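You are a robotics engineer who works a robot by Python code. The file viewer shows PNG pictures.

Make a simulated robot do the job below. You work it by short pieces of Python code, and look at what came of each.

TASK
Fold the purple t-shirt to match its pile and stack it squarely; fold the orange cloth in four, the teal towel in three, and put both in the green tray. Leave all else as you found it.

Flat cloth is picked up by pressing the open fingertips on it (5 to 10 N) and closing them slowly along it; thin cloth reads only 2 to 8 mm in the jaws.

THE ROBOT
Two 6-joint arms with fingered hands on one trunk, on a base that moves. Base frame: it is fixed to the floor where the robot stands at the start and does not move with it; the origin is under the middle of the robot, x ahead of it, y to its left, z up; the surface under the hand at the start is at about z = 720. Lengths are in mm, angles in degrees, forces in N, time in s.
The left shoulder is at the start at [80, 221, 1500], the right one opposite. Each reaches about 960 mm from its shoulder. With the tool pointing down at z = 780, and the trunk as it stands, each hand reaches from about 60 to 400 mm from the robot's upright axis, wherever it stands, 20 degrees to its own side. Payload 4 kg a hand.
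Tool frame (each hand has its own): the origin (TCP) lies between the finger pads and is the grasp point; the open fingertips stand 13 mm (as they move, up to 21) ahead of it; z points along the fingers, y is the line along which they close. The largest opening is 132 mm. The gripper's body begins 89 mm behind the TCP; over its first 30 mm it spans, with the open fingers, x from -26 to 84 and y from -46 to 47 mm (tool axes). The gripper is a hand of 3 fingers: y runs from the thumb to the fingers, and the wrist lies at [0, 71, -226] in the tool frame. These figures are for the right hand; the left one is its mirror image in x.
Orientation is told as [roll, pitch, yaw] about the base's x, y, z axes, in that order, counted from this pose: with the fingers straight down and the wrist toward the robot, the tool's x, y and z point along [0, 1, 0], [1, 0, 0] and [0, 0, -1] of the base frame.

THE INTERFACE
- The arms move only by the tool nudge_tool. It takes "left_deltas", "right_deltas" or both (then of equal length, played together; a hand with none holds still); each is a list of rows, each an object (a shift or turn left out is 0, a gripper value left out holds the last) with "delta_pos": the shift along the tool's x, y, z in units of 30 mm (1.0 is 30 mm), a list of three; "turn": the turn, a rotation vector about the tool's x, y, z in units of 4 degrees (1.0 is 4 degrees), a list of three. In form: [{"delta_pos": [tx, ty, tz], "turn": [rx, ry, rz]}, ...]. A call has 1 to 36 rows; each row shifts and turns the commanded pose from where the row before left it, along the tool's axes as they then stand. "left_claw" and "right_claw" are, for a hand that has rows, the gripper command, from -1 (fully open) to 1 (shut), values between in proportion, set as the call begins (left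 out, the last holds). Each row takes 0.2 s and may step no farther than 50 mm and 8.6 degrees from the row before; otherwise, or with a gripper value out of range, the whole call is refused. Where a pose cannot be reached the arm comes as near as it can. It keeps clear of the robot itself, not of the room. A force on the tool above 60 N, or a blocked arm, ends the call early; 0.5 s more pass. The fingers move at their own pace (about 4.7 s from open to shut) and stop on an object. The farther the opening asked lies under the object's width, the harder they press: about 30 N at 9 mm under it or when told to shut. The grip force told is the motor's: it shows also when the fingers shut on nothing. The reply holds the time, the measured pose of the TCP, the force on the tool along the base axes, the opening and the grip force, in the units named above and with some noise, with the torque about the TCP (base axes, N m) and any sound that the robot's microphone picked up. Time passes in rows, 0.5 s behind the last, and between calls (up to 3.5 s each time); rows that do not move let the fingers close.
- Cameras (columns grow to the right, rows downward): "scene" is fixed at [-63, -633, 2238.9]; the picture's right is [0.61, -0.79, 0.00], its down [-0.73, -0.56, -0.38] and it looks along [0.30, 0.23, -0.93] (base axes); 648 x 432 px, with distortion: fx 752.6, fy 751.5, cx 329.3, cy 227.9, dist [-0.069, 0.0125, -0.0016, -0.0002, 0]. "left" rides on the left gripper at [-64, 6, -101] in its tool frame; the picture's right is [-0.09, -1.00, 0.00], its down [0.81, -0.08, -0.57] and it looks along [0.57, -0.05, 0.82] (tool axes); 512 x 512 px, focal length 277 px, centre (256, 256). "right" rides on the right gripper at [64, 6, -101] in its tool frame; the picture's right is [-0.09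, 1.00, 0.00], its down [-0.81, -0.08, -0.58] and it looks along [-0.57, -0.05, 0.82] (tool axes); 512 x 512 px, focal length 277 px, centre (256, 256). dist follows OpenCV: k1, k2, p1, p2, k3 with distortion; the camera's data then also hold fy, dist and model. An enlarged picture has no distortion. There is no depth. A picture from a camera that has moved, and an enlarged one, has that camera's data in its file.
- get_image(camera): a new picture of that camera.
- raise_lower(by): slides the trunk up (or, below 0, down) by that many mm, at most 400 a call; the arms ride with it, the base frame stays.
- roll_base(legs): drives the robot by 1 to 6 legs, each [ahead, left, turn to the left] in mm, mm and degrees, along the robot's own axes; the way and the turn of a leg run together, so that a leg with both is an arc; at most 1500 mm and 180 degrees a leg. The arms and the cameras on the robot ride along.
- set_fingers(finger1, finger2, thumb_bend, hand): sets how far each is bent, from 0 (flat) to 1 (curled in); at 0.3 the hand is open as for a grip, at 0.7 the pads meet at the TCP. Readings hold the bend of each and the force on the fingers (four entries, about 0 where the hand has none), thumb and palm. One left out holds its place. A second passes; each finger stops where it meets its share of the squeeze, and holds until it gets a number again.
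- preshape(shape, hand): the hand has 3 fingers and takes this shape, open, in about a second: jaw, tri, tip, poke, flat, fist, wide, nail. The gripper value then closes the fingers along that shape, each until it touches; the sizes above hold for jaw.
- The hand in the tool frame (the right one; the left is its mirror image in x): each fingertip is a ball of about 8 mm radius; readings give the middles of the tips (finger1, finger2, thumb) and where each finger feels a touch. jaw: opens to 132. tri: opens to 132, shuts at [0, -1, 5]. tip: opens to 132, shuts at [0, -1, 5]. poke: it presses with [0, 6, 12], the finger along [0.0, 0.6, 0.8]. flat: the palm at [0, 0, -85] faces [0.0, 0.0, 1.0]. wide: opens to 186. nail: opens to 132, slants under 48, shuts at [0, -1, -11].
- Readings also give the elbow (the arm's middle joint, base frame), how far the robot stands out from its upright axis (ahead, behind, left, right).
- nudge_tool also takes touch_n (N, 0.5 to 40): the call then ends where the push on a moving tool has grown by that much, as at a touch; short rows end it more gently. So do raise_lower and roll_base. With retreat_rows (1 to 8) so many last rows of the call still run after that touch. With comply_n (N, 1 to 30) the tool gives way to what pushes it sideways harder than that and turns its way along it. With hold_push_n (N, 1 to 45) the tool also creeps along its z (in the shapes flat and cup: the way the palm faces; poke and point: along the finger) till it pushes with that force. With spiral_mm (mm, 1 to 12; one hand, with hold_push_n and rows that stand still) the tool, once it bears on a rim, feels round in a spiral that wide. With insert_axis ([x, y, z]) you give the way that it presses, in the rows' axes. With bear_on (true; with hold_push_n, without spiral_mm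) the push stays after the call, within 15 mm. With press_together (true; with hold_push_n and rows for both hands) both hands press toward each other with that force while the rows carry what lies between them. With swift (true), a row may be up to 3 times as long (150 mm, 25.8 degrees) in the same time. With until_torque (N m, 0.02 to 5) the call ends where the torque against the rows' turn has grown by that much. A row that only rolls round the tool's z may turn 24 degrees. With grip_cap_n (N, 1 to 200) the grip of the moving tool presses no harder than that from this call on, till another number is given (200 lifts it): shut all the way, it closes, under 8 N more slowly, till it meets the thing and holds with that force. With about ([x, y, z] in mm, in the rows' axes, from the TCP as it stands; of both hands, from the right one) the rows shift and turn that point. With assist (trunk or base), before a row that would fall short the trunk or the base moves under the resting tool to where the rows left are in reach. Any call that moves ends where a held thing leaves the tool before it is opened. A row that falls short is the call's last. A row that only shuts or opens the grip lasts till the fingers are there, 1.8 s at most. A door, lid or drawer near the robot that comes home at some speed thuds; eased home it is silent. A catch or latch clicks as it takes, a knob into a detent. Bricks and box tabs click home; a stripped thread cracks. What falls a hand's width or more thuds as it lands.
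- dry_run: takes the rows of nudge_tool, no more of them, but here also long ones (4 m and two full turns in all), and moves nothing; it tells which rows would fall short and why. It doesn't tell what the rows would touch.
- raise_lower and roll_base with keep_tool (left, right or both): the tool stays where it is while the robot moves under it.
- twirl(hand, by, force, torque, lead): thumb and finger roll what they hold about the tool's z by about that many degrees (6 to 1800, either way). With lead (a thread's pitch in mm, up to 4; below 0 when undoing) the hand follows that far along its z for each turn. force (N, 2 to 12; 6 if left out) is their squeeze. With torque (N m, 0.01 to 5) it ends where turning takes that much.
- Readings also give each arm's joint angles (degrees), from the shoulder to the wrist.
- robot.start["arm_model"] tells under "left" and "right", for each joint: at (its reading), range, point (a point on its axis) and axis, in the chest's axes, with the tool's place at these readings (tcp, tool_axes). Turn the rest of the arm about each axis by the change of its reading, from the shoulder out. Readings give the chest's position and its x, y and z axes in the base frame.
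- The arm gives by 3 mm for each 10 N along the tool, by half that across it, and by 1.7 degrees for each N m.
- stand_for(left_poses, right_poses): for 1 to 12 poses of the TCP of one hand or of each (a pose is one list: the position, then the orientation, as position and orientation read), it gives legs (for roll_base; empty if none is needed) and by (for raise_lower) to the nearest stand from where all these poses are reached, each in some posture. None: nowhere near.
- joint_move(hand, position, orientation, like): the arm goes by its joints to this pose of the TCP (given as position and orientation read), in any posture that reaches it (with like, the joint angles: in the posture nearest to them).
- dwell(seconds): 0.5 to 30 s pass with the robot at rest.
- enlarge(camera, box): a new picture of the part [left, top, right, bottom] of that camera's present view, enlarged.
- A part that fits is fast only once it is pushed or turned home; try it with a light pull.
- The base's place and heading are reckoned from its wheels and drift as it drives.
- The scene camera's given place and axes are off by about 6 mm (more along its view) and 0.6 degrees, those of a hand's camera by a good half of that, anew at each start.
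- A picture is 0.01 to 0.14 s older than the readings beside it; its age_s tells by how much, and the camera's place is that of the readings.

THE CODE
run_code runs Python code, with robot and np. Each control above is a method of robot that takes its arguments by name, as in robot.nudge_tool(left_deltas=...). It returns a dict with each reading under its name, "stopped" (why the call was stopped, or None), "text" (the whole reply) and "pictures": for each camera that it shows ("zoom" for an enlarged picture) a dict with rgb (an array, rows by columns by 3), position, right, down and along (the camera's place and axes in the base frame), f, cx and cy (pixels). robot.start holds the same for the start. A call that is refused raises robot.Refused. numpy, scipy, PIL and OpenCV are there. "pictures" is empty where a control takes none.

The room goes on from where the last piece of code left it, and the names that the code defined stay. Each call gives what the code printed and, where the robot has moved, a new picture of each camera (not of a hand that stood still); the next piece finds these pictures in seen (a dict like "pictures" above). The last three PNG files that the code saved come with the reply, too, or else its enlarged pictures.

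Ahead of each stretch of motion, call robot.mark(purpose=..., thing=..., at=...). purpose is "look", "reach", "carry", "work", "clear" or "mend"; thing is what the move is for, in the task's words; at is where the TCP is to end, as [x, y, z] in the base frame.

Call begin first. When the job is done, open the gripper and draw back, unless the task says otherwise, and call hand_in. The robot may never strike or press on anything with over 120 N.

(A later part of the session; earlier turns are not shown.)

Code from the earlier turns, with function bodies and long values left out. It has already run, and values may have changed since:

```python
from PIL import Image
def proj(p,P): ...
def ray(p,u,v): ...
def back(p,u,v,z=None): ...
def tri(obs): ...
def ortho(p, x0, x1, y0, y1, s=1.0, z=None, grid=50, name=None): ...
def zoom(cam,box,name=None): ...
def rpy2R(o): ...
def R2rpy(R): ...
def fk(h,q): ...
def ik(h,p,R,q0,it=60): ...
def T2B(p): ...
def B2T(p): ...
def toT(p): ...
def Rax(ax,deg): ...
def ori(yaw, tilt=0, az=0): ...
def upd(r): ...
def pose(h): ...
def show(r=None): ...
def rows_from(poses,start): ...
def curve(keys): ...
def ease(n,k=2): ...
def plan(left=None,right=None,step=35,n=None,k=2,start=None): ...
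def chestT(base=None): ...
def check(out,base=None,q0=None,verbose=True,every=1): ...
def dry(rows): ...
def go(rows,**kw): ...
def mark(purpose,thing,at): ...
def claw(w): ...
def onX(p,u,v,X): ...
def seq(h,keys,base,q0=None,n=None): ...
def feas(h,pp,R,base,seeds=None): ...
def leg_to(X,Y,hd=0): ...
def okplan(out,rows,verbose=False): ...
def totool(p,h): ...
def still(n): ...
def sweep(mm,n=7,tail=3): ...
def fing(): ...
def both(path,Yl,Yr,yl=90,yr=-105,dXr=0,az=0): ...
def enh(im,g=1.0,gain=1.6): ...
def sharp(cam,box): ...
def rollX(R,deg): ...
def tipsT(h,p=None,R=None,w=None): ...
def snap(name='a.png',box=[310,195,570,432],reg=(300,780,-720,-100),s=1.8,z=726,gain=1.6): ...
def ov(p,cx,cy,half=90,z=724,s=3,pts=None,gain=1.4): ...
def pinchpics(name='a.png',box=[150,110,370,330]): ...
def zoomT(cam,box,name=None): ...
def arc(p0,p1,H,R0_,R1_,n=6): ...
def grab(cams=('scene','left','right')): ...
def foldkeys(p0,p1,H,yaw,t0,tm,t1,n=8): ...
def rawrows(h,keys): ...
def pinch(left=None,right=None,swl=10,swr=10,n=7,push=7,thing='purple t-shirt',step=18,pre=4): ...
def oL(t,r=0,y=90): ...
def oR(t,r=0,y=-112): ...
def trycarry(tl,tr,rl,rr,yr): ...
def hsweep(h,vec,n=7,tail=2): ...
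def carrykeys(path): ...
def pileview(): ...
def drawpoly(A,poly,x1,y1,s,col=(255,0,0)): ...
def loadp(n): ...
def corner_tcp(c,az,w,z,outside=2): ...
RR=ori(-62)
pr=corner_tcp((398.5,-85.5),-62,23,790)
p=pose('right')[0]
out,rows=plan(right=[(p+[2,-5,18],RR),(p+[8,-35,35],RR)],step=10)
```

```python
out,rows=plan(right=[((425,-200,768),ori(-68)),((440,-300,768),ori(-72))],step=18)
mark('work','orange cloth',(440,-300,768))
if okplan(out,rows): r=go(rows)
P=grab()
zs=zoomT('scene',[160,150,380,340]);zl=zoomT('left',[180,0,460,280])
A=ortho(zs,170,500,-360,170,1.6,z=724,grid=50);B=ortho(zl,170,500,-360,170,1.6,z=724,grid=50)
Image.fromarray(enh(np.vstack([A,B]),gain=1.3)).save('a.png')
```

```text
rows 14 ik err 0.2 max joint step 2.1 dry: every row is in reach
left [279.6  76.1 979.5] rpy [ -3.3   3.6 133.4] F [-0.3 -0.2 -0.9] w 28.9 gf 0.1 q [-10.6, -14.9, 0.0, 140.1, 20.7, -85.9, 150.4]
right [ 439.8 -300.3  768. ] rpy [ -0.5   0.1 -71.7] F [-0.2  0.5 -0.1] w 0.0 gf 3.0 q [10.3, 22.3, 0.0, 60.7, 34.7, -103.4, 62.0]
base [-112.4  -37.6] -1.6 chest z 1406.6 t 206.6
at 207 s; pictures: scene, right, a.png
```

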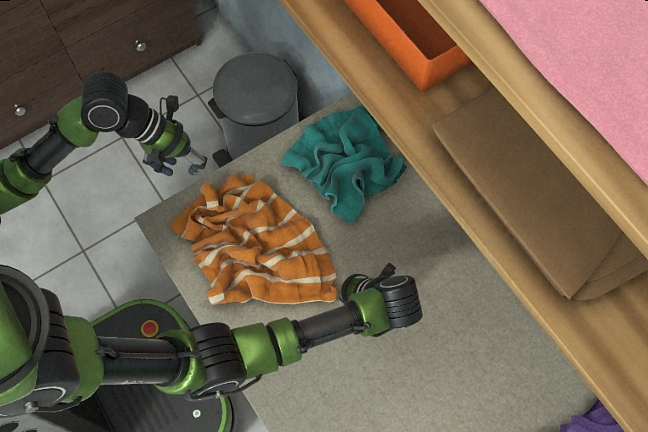

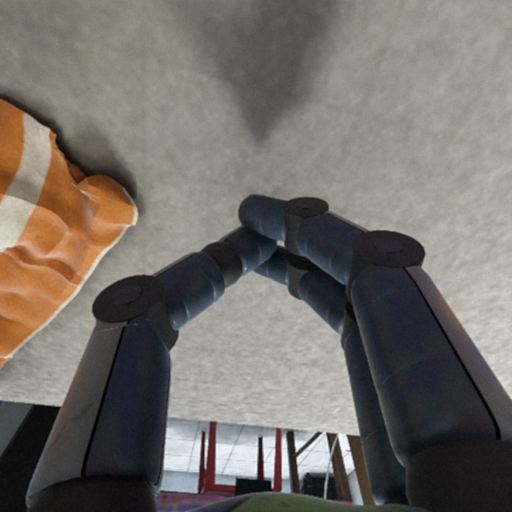

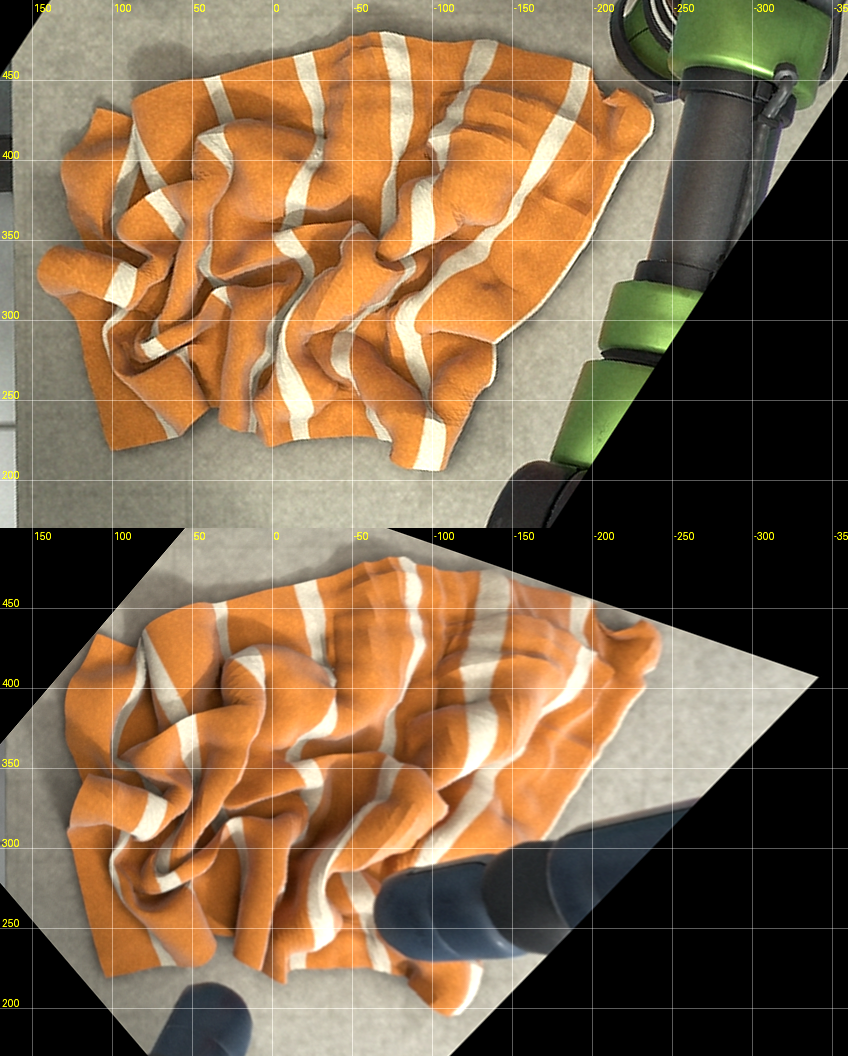

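```python
za=zoomT('left',[270,0,370,100]);zb=zoomT('scene',[215,162,275,202]);zc=zoomT('right',[20,120,170,270]);zd=zoomT('scene',[190,270,260,317])
Image.fromarray(enh(np.hstack([za['rgb'],zc['rgb']]),gain=1.35)).save('a.png')
Image.fromarray(enh(np.hstack([zb['rgb'],zd['rgb']]),gain=1.35)).save('b.png')
fing()
```

```text
left [0.0, 0.0, 0.0, 0.1, 0.1, 0.0] [[-11.1, 22.5, 5.0], [12.1, 22.1, 5.0], [-0.5, -22.5, 3.6]] [None, [16.0, 7.4, 15.9], None]
right [0.1, 0.0, 0.0, 0.1, 0.1, 0.0] [[11.6, -0.2, 2.6], [-11.7, 0.0, 4.1], [-0.3, -1.4, 1.3]] [[11.4, 18.1, 13.8], [-12.8, 18.1, 13.7], [-0.8, -20.7, 14.1]]
at 207 s; pictures: a.png, b.png
```

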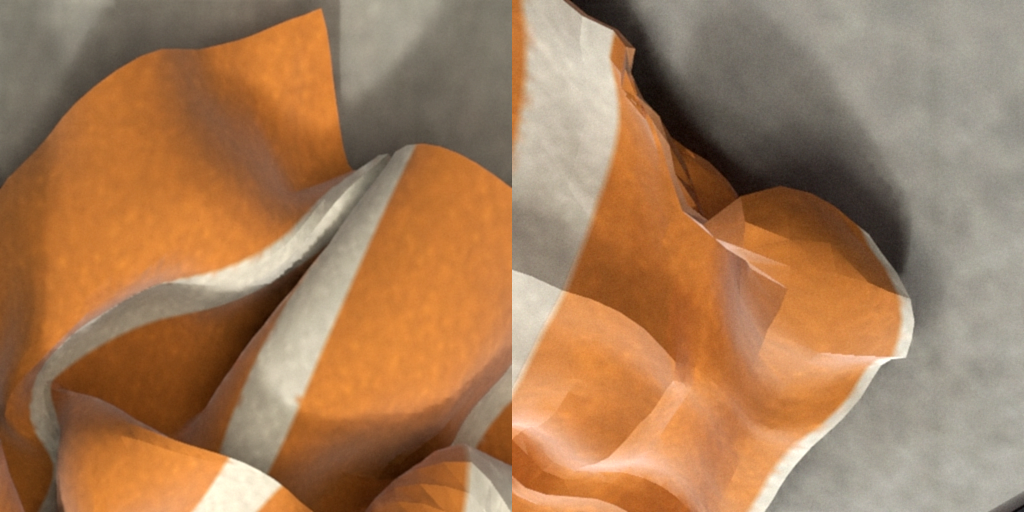

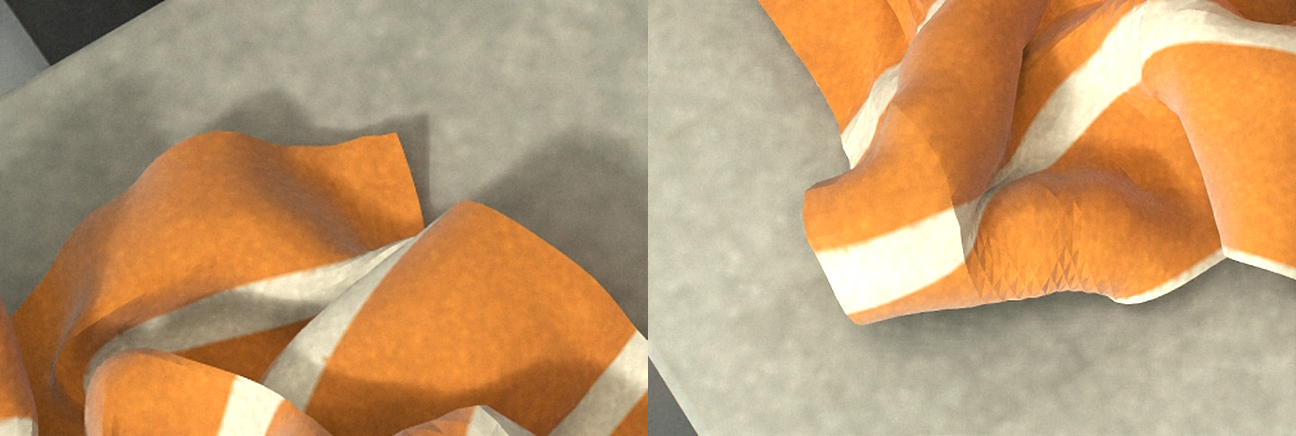

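```python
RL=ori(18);RR=ori(-62)
pl=np.array([412,107,805.]);pr=np.array([421,-215,790.])
out,rows=plan(left=[((350,100,890),ori(80,12)),(pl,RL)],right=[((432,-260,790),ori(-66)),(pr,RR)],step=35)
mark('mend','orange cloth',pr)
if okplan(out,rows,True):
    r=go(rows,left_claw=claw(38),right_claw=claw(42))
    P=grab();P8=P
    Image.fromarray(np.hstack([ov(P['left'],410,100,half=70,z=728,s=4,pts=tipsT('left'),gain=1.2),ov(P['right'],420,-210,half=70,z=728,s=4,pts=tipsT('right'),gain=1.2)])).save('a.png')
```

```text
l 0 [283.  78. 975.] q [-10. -14. 138.  22. -86. 148.] e 0.2 elb [ -81.  193. 1034.] wr [ 217.  132. 1195.]
l 3 [310.  88. 941.] q [ -4. -11. 130.  33. -90. 124.] e 0.0 elb [ -63.  185. 1031.] wr [ 254.  152. 1162.]
l 6 [338.  98. 905.] q [ -1.  -7. 119.  39. -98. 100.] e 0.0 elb [ -33.  182. 1030.] wr [ 296.  166. 1128.]
l 9 [363. 102. 873.] q [   0.    0.  107.   40. -109.   79.] e 0.0 elb [  13.  180. 1032.] wr [ 350.  172. 1098.]
l 11 [378. 104. 852.] q [  -0.    6.   97.   38. -115.   67.] e 5.7 elb [  51.  179. 1038.] wr [ 392.  168. 1079.]
l 12 [386. 105. 842.] q [  -1.    9.   92.   35. -115.   60.] e 22.4 elb [  70.  178. 1042.] wr [ 412.  163. 1070.]
l 13 [393. 106. 832.] q [  -1.   12.   86.   32. -115.   53.] e 37.0 elb [  88.  176. 1048.] wr [ 431.  158. 1061.]
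l 14 [399. 107. 823.] q [  -2.   15.   81.   28. -115.   45.] e 49.0 elb [ 106.  173. 1054.] wr [ 449.  150. 1053.]
l 15 [406. 107. 814.] q [  -3.   18.   76.   24. -115.   38.] e 57.6 elb [ 123.  169. 1061.] wr [ 465.  141. 1044.]
l 16 [410. 107. 808.] q [  -4.   20.   72.   20. -115.   33.] e 61.2 elb [ 134.  166. 1066.] wr [ 475.  134. 1038.]
l 17 [412. 107. 805.] q [  -4.   21.   70.   19. -115.   30.] e 62.3 elb [ 139.  165. 1069.] wr [ 480.  130. 1035.]
r 0 [ 440. -299.  769.] q [  10.   23.   60.   35. -103.   62.] e 0.0 elb [ 137. -297. 1076.] wr [ 464. -365.  995.]
r 3 [ 437. -286.  780.] q [   9.   22.   63.   35. -105.   63.] e 0.1 elb [ 131. -291. 1073.] wr [ 463. -352. 1005.]
r 6 [ 434. -271.  788.] q [   7.   21.   66.   35. -107.   63.] e 0.0 elb [ 126. -285. 1070.] wr [ 462. -336. 1014.]
r 9 [ 431. -255.  790.] q [   5.   20.   68.   35. -108.   64.] e 0.0 elb [ 122. -279. 1067.] wr [ 460. -319. 1016.]
r 12 [ 427. -238.  790.] q [   3.   19.   69.   35. -108.   64.] e 0.0 elb [ 119. -273. 1065.] wr [ 458. -302. 1016.]
r 15 [ 423. -221.  790.] q [   1.   18.   70.   36. -108.   65.] e 0.0 elb [ 115. -267. 1063.] wr [ 455. -284. 1016.]
r 17 [ 421. -215.  790.] q [   0.   18.   70.   36. -108.   65.] e 0.0 elb [ 113. -265. 1063.] wr [ 454. -277. 1016.]
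rows 18 ik err 62.3 max joint step 8.9 dry: left hand would fall short: row 13, 14, 15, 16, 17 (row 13: joint 5 at its end (1 is at the shoulder); short by 10.0 mm and 7.0 degrees; the last pose is in reach with the trunk moved by 100.0 mm; with assist the robot looks for a place from which the rows are in reach)
at 207 s; pictures: scene
```

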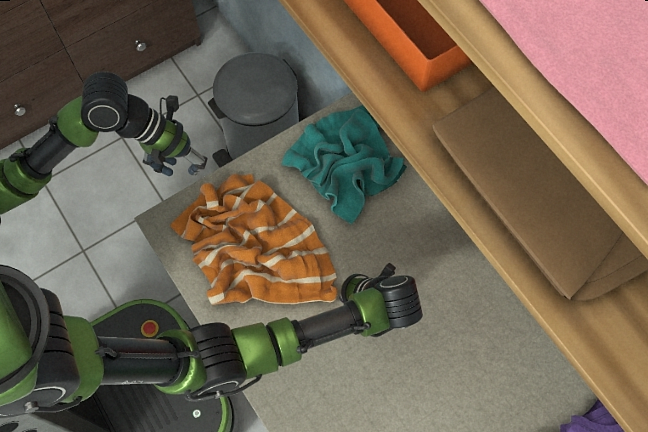

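```python
b=(-112.4,-37.6,-1.6,1406.6)
seq('left',[((412,107,790),ori(25,14)),((412,107,760),ori(25,6)),((412,107,739),ori(25,2)),((412,107,734),ori(25,0))],b,[-4,21,0,70,19,-110,30])
out,rows=plan(left=[((350,100,890),ori(80,18)),(pl+[0,0,-10],ori(25,15))],right=[((432,-260,790),ori(-66)),(pr,RR)],step=35)
if okplan(out,rows):
    r=go(rows,left_claw=claw(38),right_claw=claw(42))
    P=grab();P8=P
    Image.fromarray(np.hstack([ov(P['left'],410,100,half=70,z=728,s=4,pts=tipsT('left',pl,ori(25)),gain=1.2),ov(P['right'],420,-210,half=70,z=728,s=4,pts=tipsT('right'),gain=1.2)])).save('a.png')
```

```text
l [412 107 790] q [  -4.   11.   82.   20. -113.   33.] e 0.1 elb [  78.  172. 1046.] wr [ 420.  137. 1024.]
l [412 107 760] q [  -4.   17.   68.   20. -113.   33.] e 0.1 elb [ 116.  169. 1059.] wr [452. 137. 991.]
l [412 107 739] q [  -4.   21.   57.   20. -111.   32.] e 0.0 elb [ 142.  167. 1071.] wr [468. 137. 967.]
l [412 107 734] q [  -4.   23.   53.   20. -111.   31.] e 0.0 elb [ 154.  166. 1078.] wr [476. 137. 960.]
rows 17 ik err 0.2 max joint step 9.1 dry: every row is in reach
left [412.  107.3 794.9] rpy [ -6.5 -13.4  25.8] F [-0.1  0.9 -1.4] w 38.4 gf 0.1 q [-3.9, 9.3, 0.0, 85.0, 19.6, -113.7, 33.1]
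right [ 421.7 -214.8  789.5] rpy [  0.1  -0.3 -62.2] F [-0.1 -0.  -0.3] w 42.9 gf 0.1 q [0.2, 17.6, 0.0, 71.5, 35.7, -107.4, 65.7]
base [-112.4  -37.6] -1.6 chest z 1406.6 t 210.5
at 211 s; pictures: scene, right, left, a.png
```

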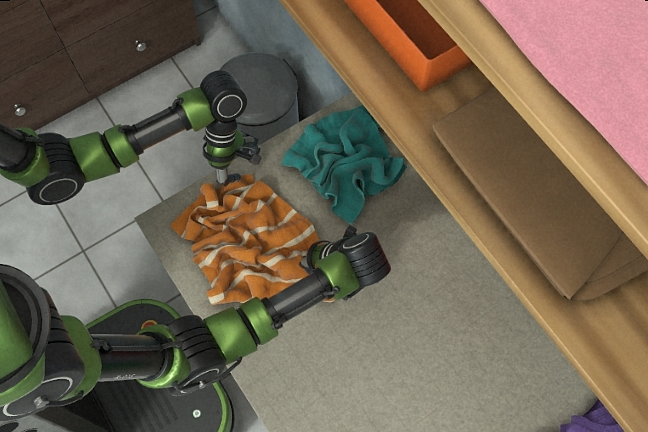

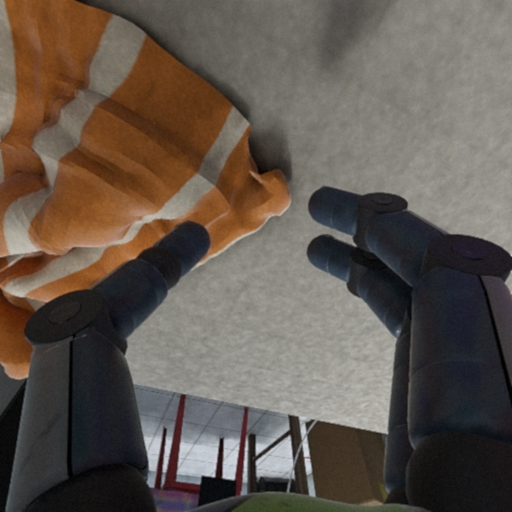

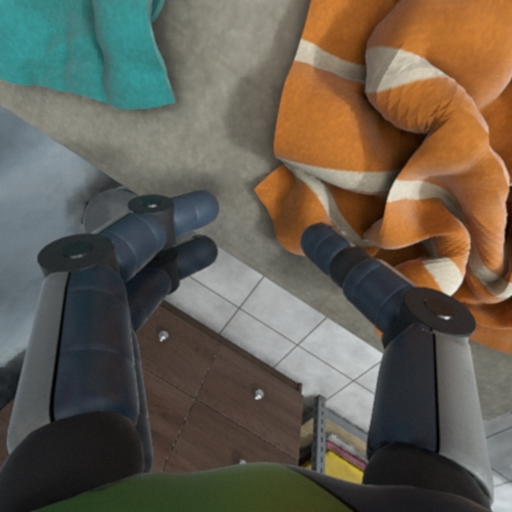

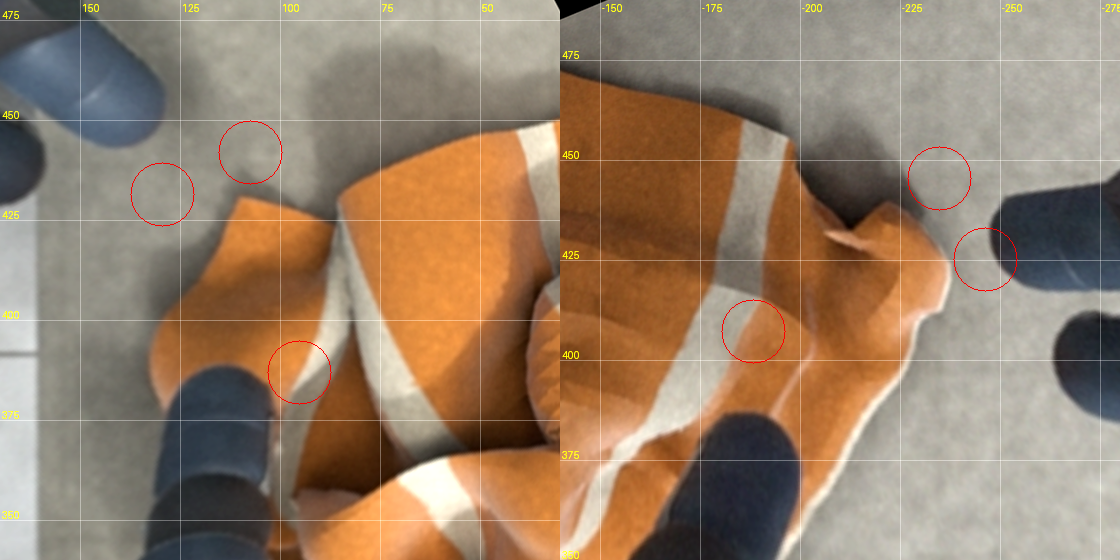

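```python
RL=ori(13,1);RR=ori(-62)
out,rows=plan(left=[((410,110,765),ori(17,9)),((410,110,739),ori(13,3))],right=[((421.5,-216.5,739),RR)],step=14)
if okplan(out,rows):
    mark('reach','orange cloth',(410,110,735))
    r=go(rows,right_claw=claw(36))
    r=go({'left':still(4),'right':still(4)},hold_push_n=6)
    mark('work','orange cloth',(400,108,735))
    r=go({'left':hsweep('left',(-13,-3,0)),'right':hsweep('right',(-6,11,0))},hold_push_n=6,left_claw=1,right_claw=1)
    fing();pinchpics()
```

```text
rows 8 ik err 0.2 max joint step 5.3 dry: every row is in reach
left [410.6 110.4 738.9] rpy [-0.7 -2.9 13.1] F [ 0.   0.9 -0.6] w 38.4 gf 0.1 q [-4.6, 20.1, 0.0, 59.6, 13.2, -114.3, 20.8]
right [ 421.2 -216.5  739. ] rpy [  0.3  -0.  -62.1] F [-0.2  0.  -0.1] w 35.9 gf 0.1 q [0.5, 19.5, 0.0, 60.1, 34.5, -99.9, 59.7]
base [-112.4  -37.6] -1.6 chest z 1406.6 t 212.6
left [409.6 110.  735.1] rpy [-0.7 -2.6 13.1] F [-0.7  1.2  6.6] w 38.5 gf 0.1 q [-4.6, 20.8, 0.0, 57.7, 13.2, -113.5, 20.5]
right [ 421.5 -216.2  734.4] rpy [  0.4   0.1 -62. ] F [-0.5 -0.1  8.6] w 36.4 gf 0.0 q [0.5, 20.1, 0.0, 58.0, 34.5, -98.8, 58.8]
base [-112.4  -37.6] -1.6 chest z 1406.9 t 213.8
left [398.1 107.3 733. ] rpy [-0.6 -3.2 13. ] F [ 0.3 -0.1  0.2] w 5.7 gf 30.5 q [-5.3, 18.1, 0.0, 61.6, 13.4, -114.0, 21.4]
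right [ 415.5 -204.   733.8] rpy [  0.3   0.2 -62. ] F [-0.6  1.2  2.6] w 0.0 gf 29.9 q [-0.8, 18.7, 0.0, 60.2, 35.1, -98.7, 60.3]
base [-112.4  -37.6] -1.6 chest z 1406.4 t 216.3
left [0.1, 0.0, 0.0, 0.0, 0.0, 0.0] [[-12.2, -3.3, 2.2], [12.2, -2.3, 2.2], [0.0, -11.5, 0.5]] [None, None, [4.5, -28.9, 14.0]]
right [0.0, 0.0, 0.0, 0.1, 0.1, 0.0] [[12.0, 1.3, 5.4], [-11.4, 0.8, 4.1], [-0.1, -11.1, 2.3]] [[7.6, 25.3, 15.1], [-14.0, 25.2, 14.2], None]
at 216 s; pictures: scene, right, left, a.png
```

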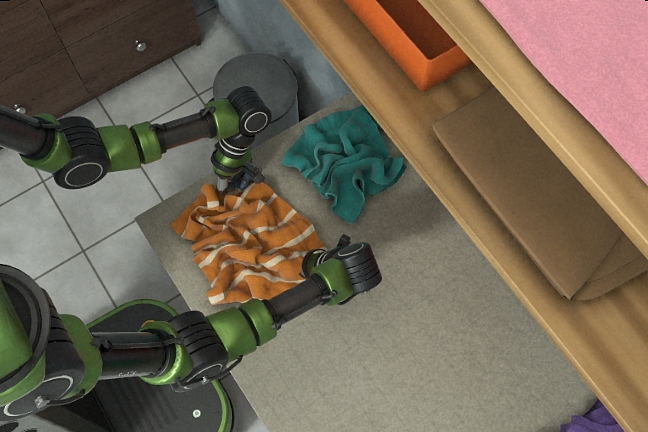

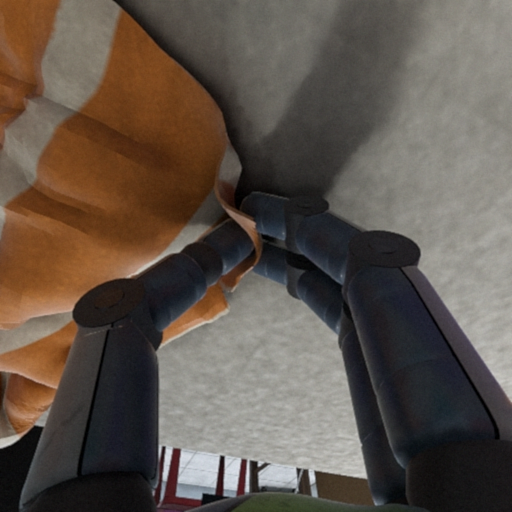

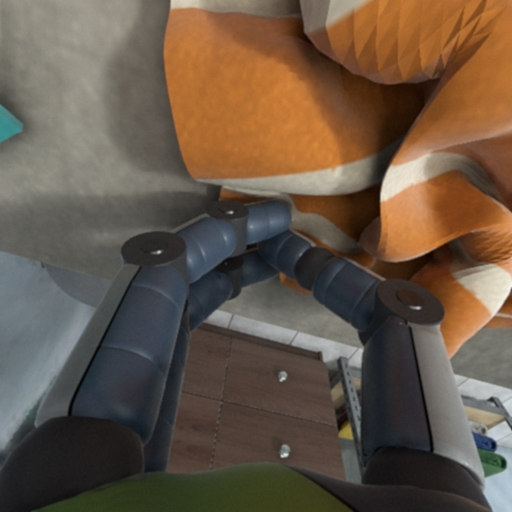

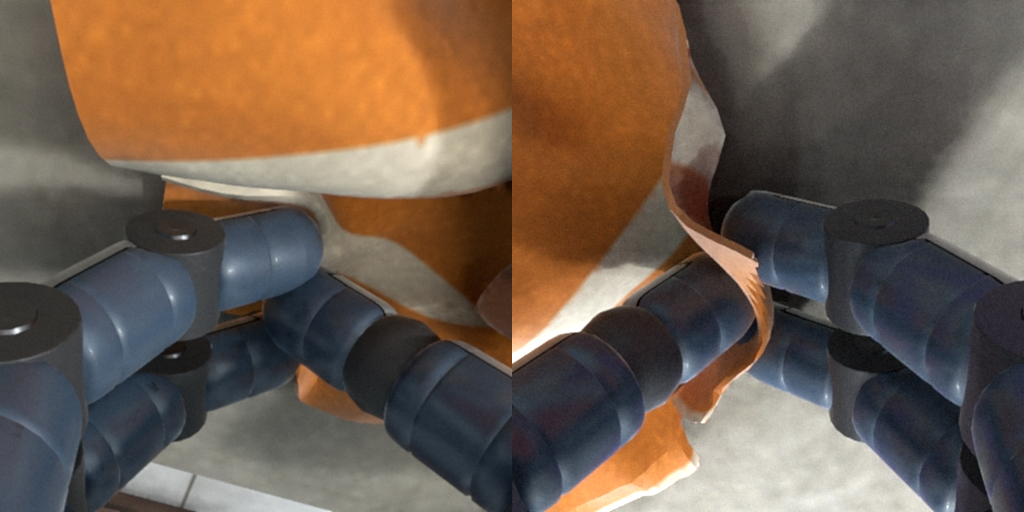

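```python
pl=pose('left')[0];pr=pose('right')[0]
out,rows=plan(left=[(pl+[1,0,20],ori(16,9)),(pl+[4,0,85],ori(35,22))],right=[(pr+[0,0,20],ori(-62,3)),(pr+[-5,0,85],ori(-65,14))],step=14)
mark('work','orange cloth',pl+[4,0,85])
if okplan(out,rows): r=go(rows)
fing();pinchpics('a.png',[100,60,420,380])
```

```text
rows 12 ik err 0.3 max joint step 5.1 dry: every row is in reach
STOPPED stopped in row 5 (left hand): the held thing left the tool; the commanded pose is now the measured one
left [399.3 107.1 759.2] rpy [-3.5 -9.4 18.2] F [-0.6  0.6 -1.8] w 0.0 gf 0.1 q [-4.7, 11.7, 0.0, 75.8, 16.1, -113.8, 26.0]
right [ 415.8 -204.9  759.1] rpy [  3.5  -1.9 -62.2] F [-0.5  0.2 -0.6] w 0.0 gf 30.0 q [-0.9, 14.7, 0.0, 70.6, 35.0, -100.7, 62.0]
base [-112.4  -37.6] -1.6 chest z 1406.6 t 218.1
left [0.0, 0.0, 0.1, 0.0, 0.0, 0.0] [[-11.7, 2.9, 4.7], [11.6, 3.8, 4.6], [0.0, -11.3, 4.0]] [None, None, [4.5, -28.9, 14.0]]
right [0.0, 0.0, 0.1, 0.0, 0.1, 0.0] [[12.0, 1.3, 5.4], [-11.4, 0.8, 4.1], [0.2, -10.0, 3.2]] [[7.6, 25.3, 15.1], [-14.0, 25.2, 14.2], None]
at 218 s; pictures: scene, right, left, a.png
```

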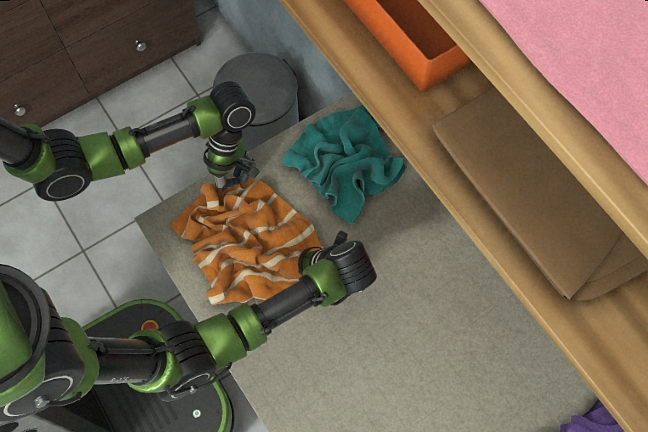

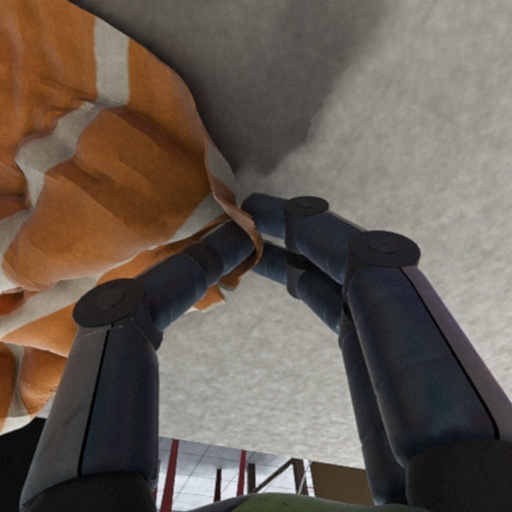

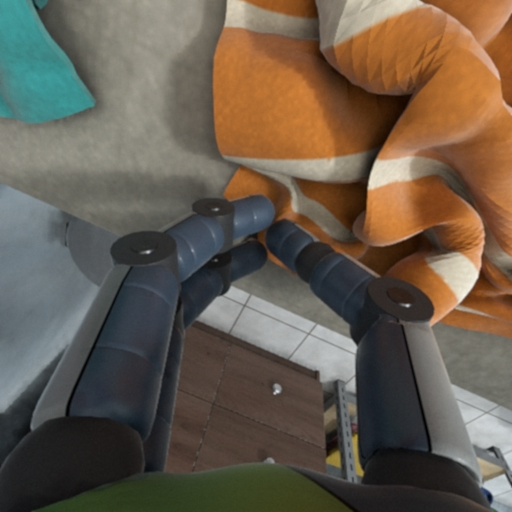

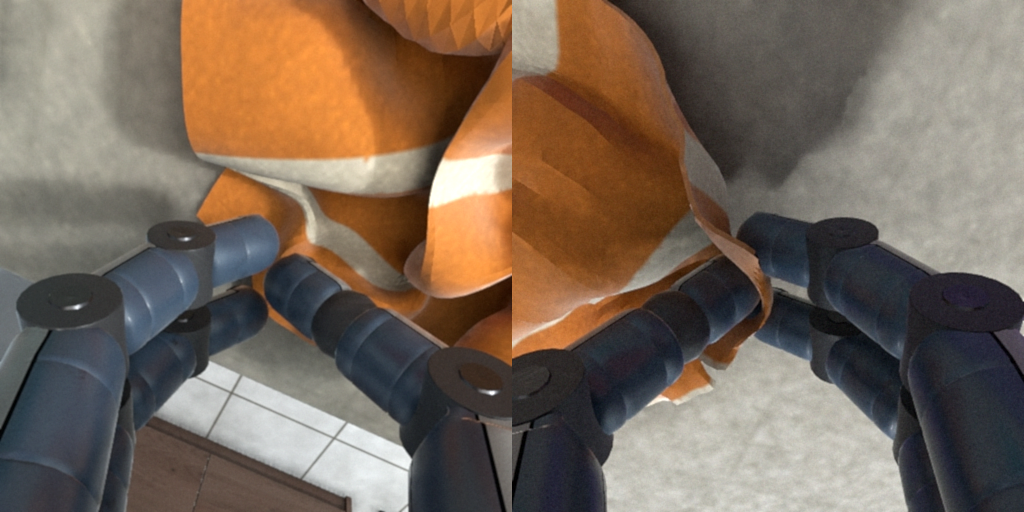

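```python
show()
P=grab()
zl=zoomT('left',[170,90,400,320])
Image.fromarray(np.hstack([ov(zl,400,100,half=70,z=723,s=4,pts=tipsT('left'),gain=1.2),ov(zoomT('scene',[200,160,280,220]),400,100,half=70,z=723,s=4,gain=1.4)])).save('a.png')
b=(-112.4,-37.6,-1.6,1406.6)
for y in(13,25,35,45): seq('left',[((405,108,734),ori(y,-1)),((405,108,745),ori(y,0))],b,[-4,21,0,70,19,-110,30])
```

```text
left [399.3 107.1 759.2] rpy [-3.5 -9.4 18.2] F [-0.6  0.6 -1.8] w 0.0 gf 0.1 q [-4.7, 11.7, 0.0, 75.8, 16.1, -113.8, 26.0]
right [ 415.8 -204.9  759.1] rpy [  3.5  -1.9 -62.2] F [-0.5  0.2 -0.6] w 0.0 gf 30.0 q [-0.9, 14.7, 0.0, 70.6, 35.0, -100.7, 62.0]
base [-112.4  -37.6] -1.6 chest z 1406.6 t 218.1
l [405 108 734] q [  -5.   24.   51.   14. -114.   21.] e 0.0 elb [ 158.  161. 1081.] wr [478. 124. 958.]
l [405 108 745] q [  -5.   22.   56.   14. -115.   22.] e 6.9 elb [ 148.  162. 1075.] wr [474. 124. 971.]
l [405 108 734] q [  -3.   23.   53.   20. -112.   32.] e 0.0 elb [ 151.  167. 1076.] wr [473. 138. 958.]
l [405 108 745] q [  -4.   21.   58.   21. -114.   33.] e 0.0 elb [ 141.  167. 1071.] wr [469. 138. 971.]
l [405 108 734] q [  -2.   21.   56.   25. -109.   41.] e 0.0 elb [ 143.  171. 1072.] wr [467. 149. 958.]
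l [405 108 745] q [  -2.   20.   60.   26. -111.   42.] e 0.0 elb [ 133.  171. 1067.] wr [463. 149. 971.]
l [405 108 734] q [  -1.   20.   58.   30. -106.   49.] e 0.0 elb [ 133.  174. 1067.] wr [459. 158. 959.]
l [405 108 745] q [  -1.   18.   63.   30. -108.   50.] e 0.0 elb [ 124.  175. 1063.] wr [455. 158. 971.]
at 218 s; pictures: a.png
```

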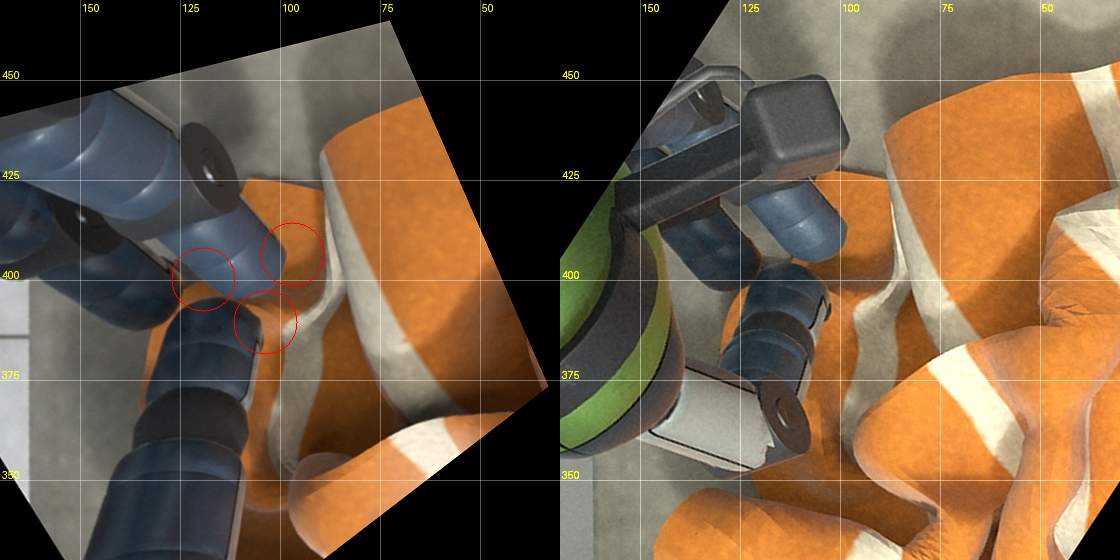

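```python
out,rows=plan(left=[((408,108,750),ori(30,4)),((412,107,738),ori(36,0))],step=12)
mark('mend','orange cloth',(412,107,734))
if okplan(out,rows):
    r=go(rows,left_claw=claw(4))
    r=go({'left':still(5)},hold_push_n=4,bear_on=True)
    out,rows=plan(right=[((428,-252,762),ori(-64,4))],step=9)
    r=go(rows)
    zs=zoomT('scene',[160,150,380,340])
    Image.fromarray(enh(ortho(zs,170,520,-330,170,2,z=724,grid=50),gain=1.3)).save('a.png')
```

```text
rows 10 ik err 0.3 max joint step 3.0 dry: every row is in reach
left [412.1 106.9 737.7] rpy [ 0.1  0.  35.9] F [ 0.1 -0.1  0.1] w 4.3 gf 0.0 q [-2.1, 20.4, 0.0, 58.4, 25.7, -109.6, 41.6]
right [ 415.7 -205.2  759.3] rpy [  3.5  -2.  -62.2] F [-0.5  0.2 -0.4] w 0.0 gf 30.0 q [-0.9, 14.6, 0.0, 70.8, 35.0, -100.8, 62.1]
base [-112.4  -37.6] -1.6 chest z 1406.6 t 220.6
left [412.  107.1 735.1] rpy [ 0.  -0.1 35.9] F [-1.1  0.6  4.9] w 4.5 gf 0.1 q [-2.1, 20.7, 0.0, 57.5, 25.6, -109.0, 41.2]
right [ 415.5 -205.1  759.2] rpy [  3.5  -2.  -62.2] F [-0.5  0.5 -0.4] w 0.0 gf 30.7 q [-0.9, 14.7, 0.0, 70.7, 35.0, -100.7, 62.0]
base [-112.4  -37.6] -1.6 chest z 1406.7 t 221.9
left [412.3 107.2 734.9] rpy [ 0.1 -0.1 35.9] F [-0.6  0.9  2.8] w 5.2 gf 0.1 q [-2.1, 20.7, 0.0, 57.5, 25.6, -109.0, 41.2]
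right [ 428.2 -251.6  761.4] rpy [  3.5  -1.7 -64. ] F [-0.8  0.7 -0.1] w 0.0 gf 30.1 q [4.8, 17.1, 0.0, 67.6, 34.2, -102.5, 58.5]
base [-112.4  -37.6] -1.6 chest z 1406.6 t 223.9
at 224 s; pictures: scene, right, left, a.png
```

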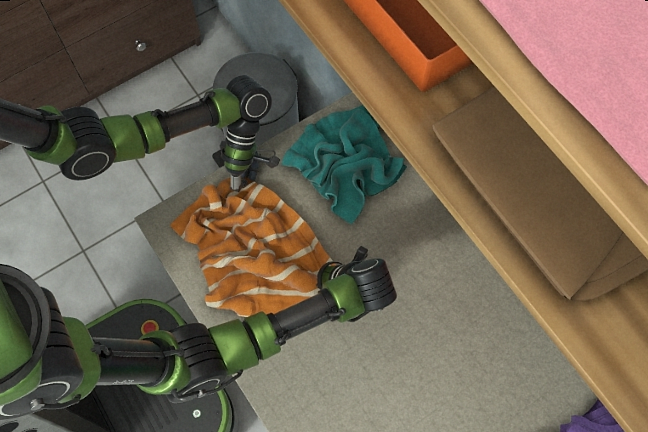

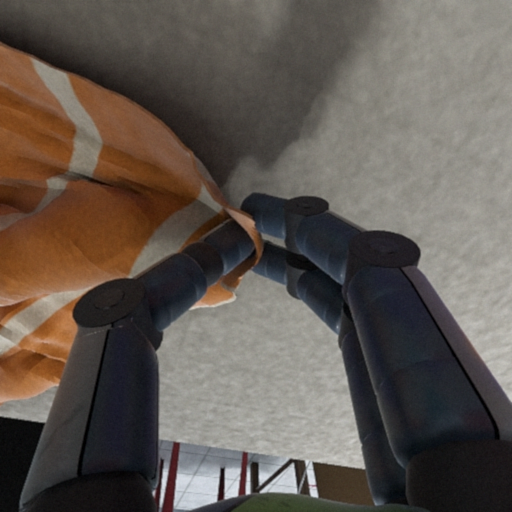

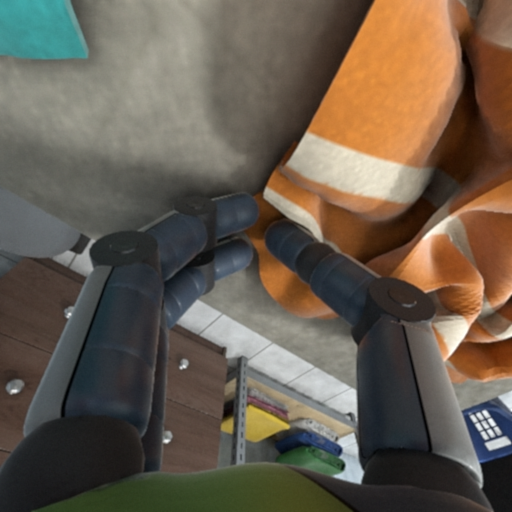

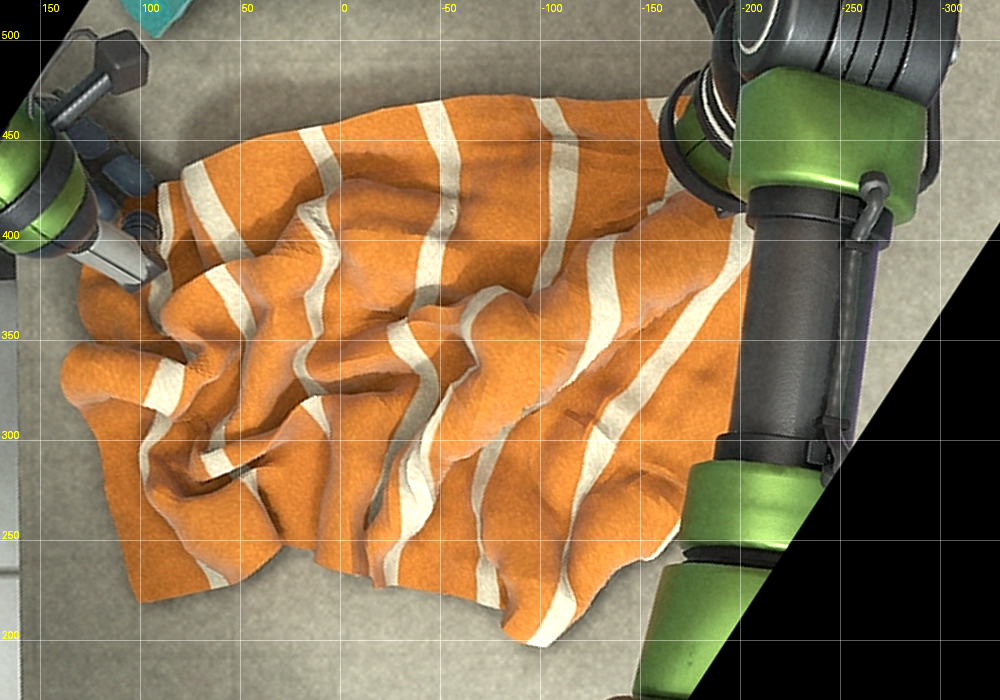

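```python
out,rows=plan(right=[((436,-293,762),ori(-66,4))],step=8)
mark('mend','orange cloth',(436,-293,762))
r=go(rows)
zs=zoomT('scene',[160,150,380,340])
Image.fromarray(enh(ortho(zs,170,520,-330,170,2,z=724,grid=50),gain=1.3)).save('a.png')
```

```text
left [412.4 107.1 735.3] rpy [ 0.  -0.1 35.9] F [0.5 0.7 3.4] w 4.3 gf 0.1 q [-2.1, 20.6, 0.0, 57.7, 25.6, -109.0, 41.3]
right [ 435.9 -293.3  762.3] rpy [  3.7  -1.8 -65.8] F [-0.5  0.6 -0.3] w 0.0 gf 29.5 q [9.6, 19.1, 0.0, 64.8, 33.2, -103.4, 55.4]
base [-112.4  -37.6] -1.6 chest z 1406.6 t 226.2
at 226 s; pictures: scene, right, a.png
```

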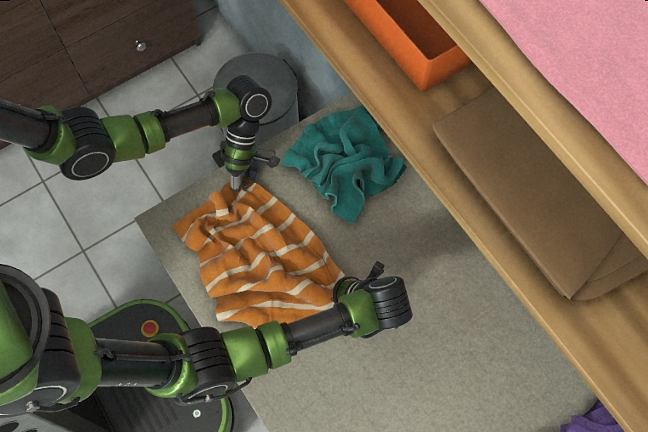

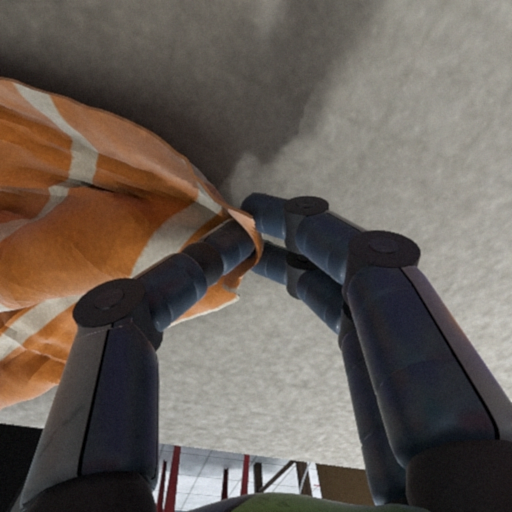

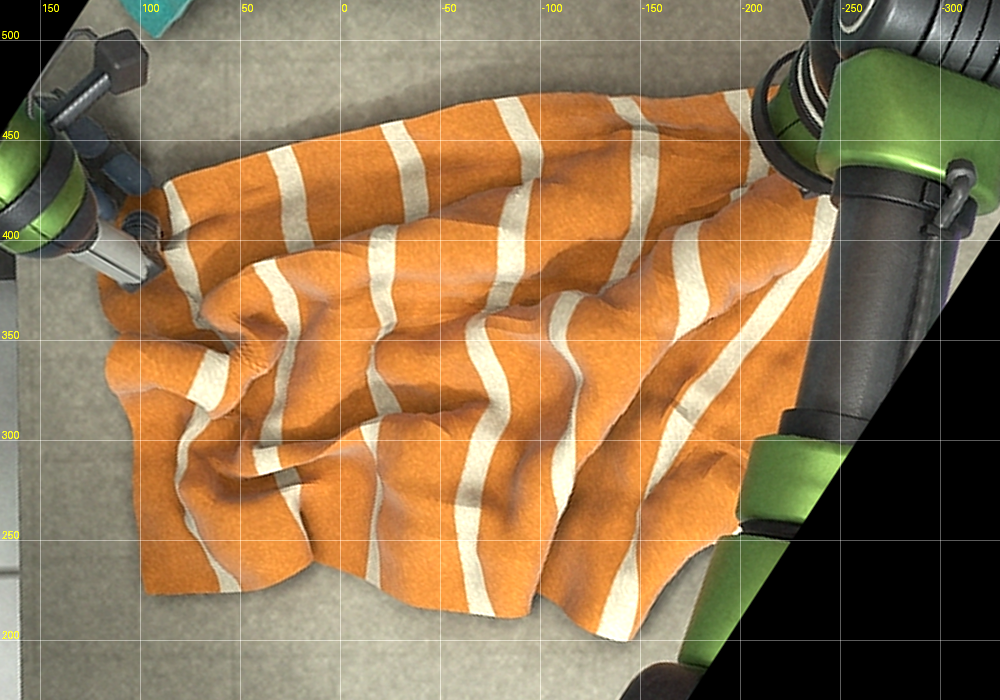

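```python
out,rows=plan(left=[((409,103,750),ori(38,3)),((402,97,765),ori(42,6))],right=[((434,-283,758),ori(-66,4))],n=8)
mark('mend','orange cloth',(402,97,765))
if okplan(out,rows):
    r=go(rows,left_claw=claw(42))
    P=grab();zl=zoomT('left',[150,70,400,320])
    pl=np.array([399,92,734.])
    Image.fromarray(np.hstack([ov(zl,400,90,half=70,z=723,s=4,pts=tipsT('left',pl,ori(42)),gain=1.2),ov(zoomT('scene',[200,160,290,230]),400,90,half=70,z=723,s=4,gain=1.4)])).save('a.png')
```

```text
rows 8 ik err 0.3 max joint step 3.5 dry: every row is in reach
left [401.6  97.2 763.6] rpy [-3.9 -4.6 42.3] F [ 0.3  0.  -1.1] w 42.9 gf 0.0 q [-3.0, 12.1, 0.0, 75.4, 28.9, -108.7, 49.5]
right [ 434.6 -283.3  757.8] rpy [  4.   -1.4 -66.3] F [-0.3 -0.3 -0.4] w 0.0 gf 30.0 q [8.7, 18.6, 0.0, 64.8, 34.0, -102.1, 56.2]
base [-112.4  -37.6] -1.6 chest z 1406.6 t 228.5
at 229 s; pictures: scene, right, left, a.png
```

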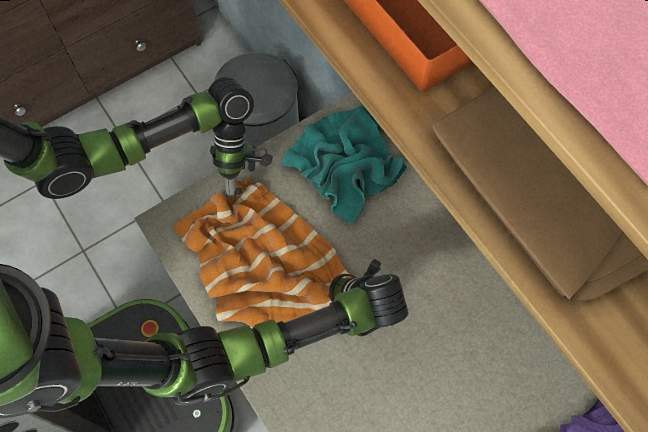

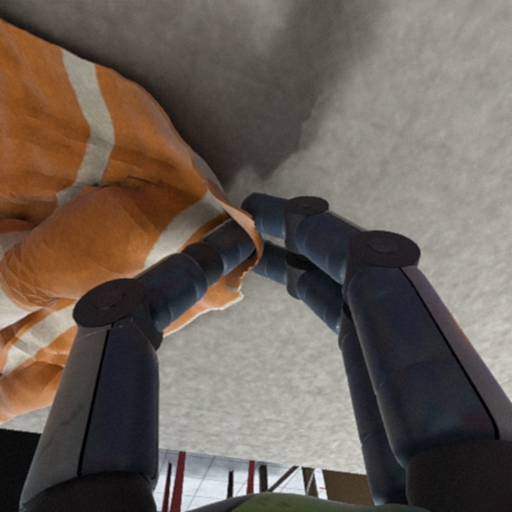

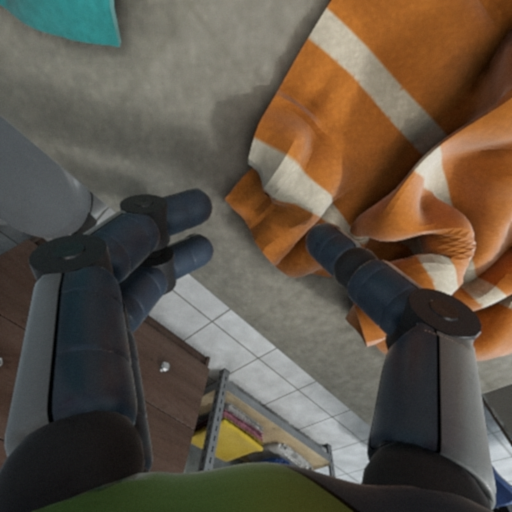

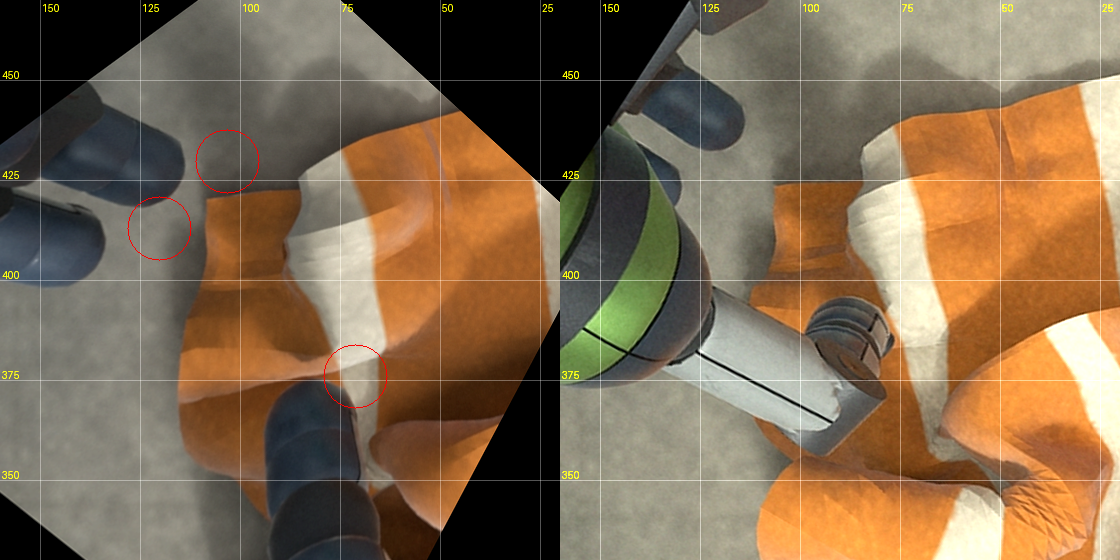

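```python
RL=ori(45,1.2,225)
print(tipsT('left',np.array([394,82,734.]),RL,36).round(1))
out,rows=plan(left=[((394,82,752),ori(45,1)),((394,82,738.5),RL)],n=6)
if okplan(out,rows):
    mark('reach','orange cloth',(394,82,734))
    r=go(rows,left_claw=claw(36))
    r=go({'left':still(4)},hold_push_n=7);fing()
    mark('work','orange cloth',(388,76,734))
    r=go({'left':hsweep('left',(-7,-7,0))},hold_push_n=7,left_claw=1)
    fing();pinchpics()
```

```text
[[403.5 108.4 728.5]
 [420.4  91.5 728.5]
 [374.5  62.5 730.4]]
rows 6 ik err 0.3 max joint step 3.2 dry: every row is in reach
left [394.   81.6 738.4] rpy [ 0.   1.5 44.8] F [-0.6 -0.1 -0.1] w 35.7 gf 0.1 q [-3.7, 16.6, 0.0, 63.7, 32.1, -106.9, 52.2]
right [ 434.4 -283.3  758.1] rpy [  3.9  -1.4 -66.3] F [-0.6 -0.3  0. ] w 0.0 gf 30.0 q [8.7, 18.5, 0.0, 64.9, 34.0, -102.2, 56.3]
base [-112.4  -37.6] -1.6 chest z 1406.6 t 230.2
left [394.1  81.8 735.4] rpy [-0.1  1.2 44.8] F [-0.5  2.   7.2] w 36.0 gf 0.0 q [-3.8, 16.8, 0.0, 62.9, 31.9, -106.1, 51.9]
right [ 434.1 -283.2  758.3] rpy [  4.   -1.4 -66.3] F [-0.6 -0.2 -0.4] w 0.0 gf 30.3 q [8.7, 18.6, 0.0, 64.7, 34.0, -102.1, 56.2]
base [-112.4  -37.6] -1.6 chest z 1406.8 t 231.2
left [0.0, 0.1, 0.0, 0.0, 0.0, 0.0] [[-11.6, 24.5, 5.0], [12.3, 25.1, 4.0], [0.0, -26.4, 4.4]] [None, None, [4.5, -28.9, 14.0]]
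right [0.1, 0.1, 0.0, 0.0, 0.1, 0.0] [[12.0, 1.3, 5.4], [-11.4, 0.8, 4.1], [0.2, -10.0, 3.2]] [[7.6, 25.3, 15.1], [-14.0, 25.2, 14.2], None]
left [387.9  74.6 734. ] rpy [-0.1  1.3 44.8] F [1.4 0.7 2.5] w 7.5 gf 30.3 q [-4.7, 15.7, 0.0, 64.3, 32.4, -106.0, 52.9]
right [ 434.6 -283.2  758.1] rpy [  3.9  -1.4 -66.3] F [-0.8 -0.3 -0.3] w 0.0 gf 30.1 q [8.7, 18.6, 0.0, 64.9, 34.0, -102.2, 56.3]
base [-112.4  -37.6] -1.6 chest z 1406.5 t 233.7
left [0.0, 0.1, 0.0, 0.0, 0.0, 0.1] [[-11.6, 14.7, 2.9], [11.9, 15.3, 2.7], [-0.6, 5.3, -0.9]] [None, None, [4.5, -28.9, 14.0]]
right [0.1, 0.0, 0.1, 0.0, 0.1, 0.1] [[12.0, 1.3, 5.4], [-11.4, 0.8, 4.1], [0.2, -10.0, 3.2]] [[7.6, 25.3, 15.1], [-14.0, 25.2, 14.2], None]
at 234 s; pictures: scene, left, a.png
```

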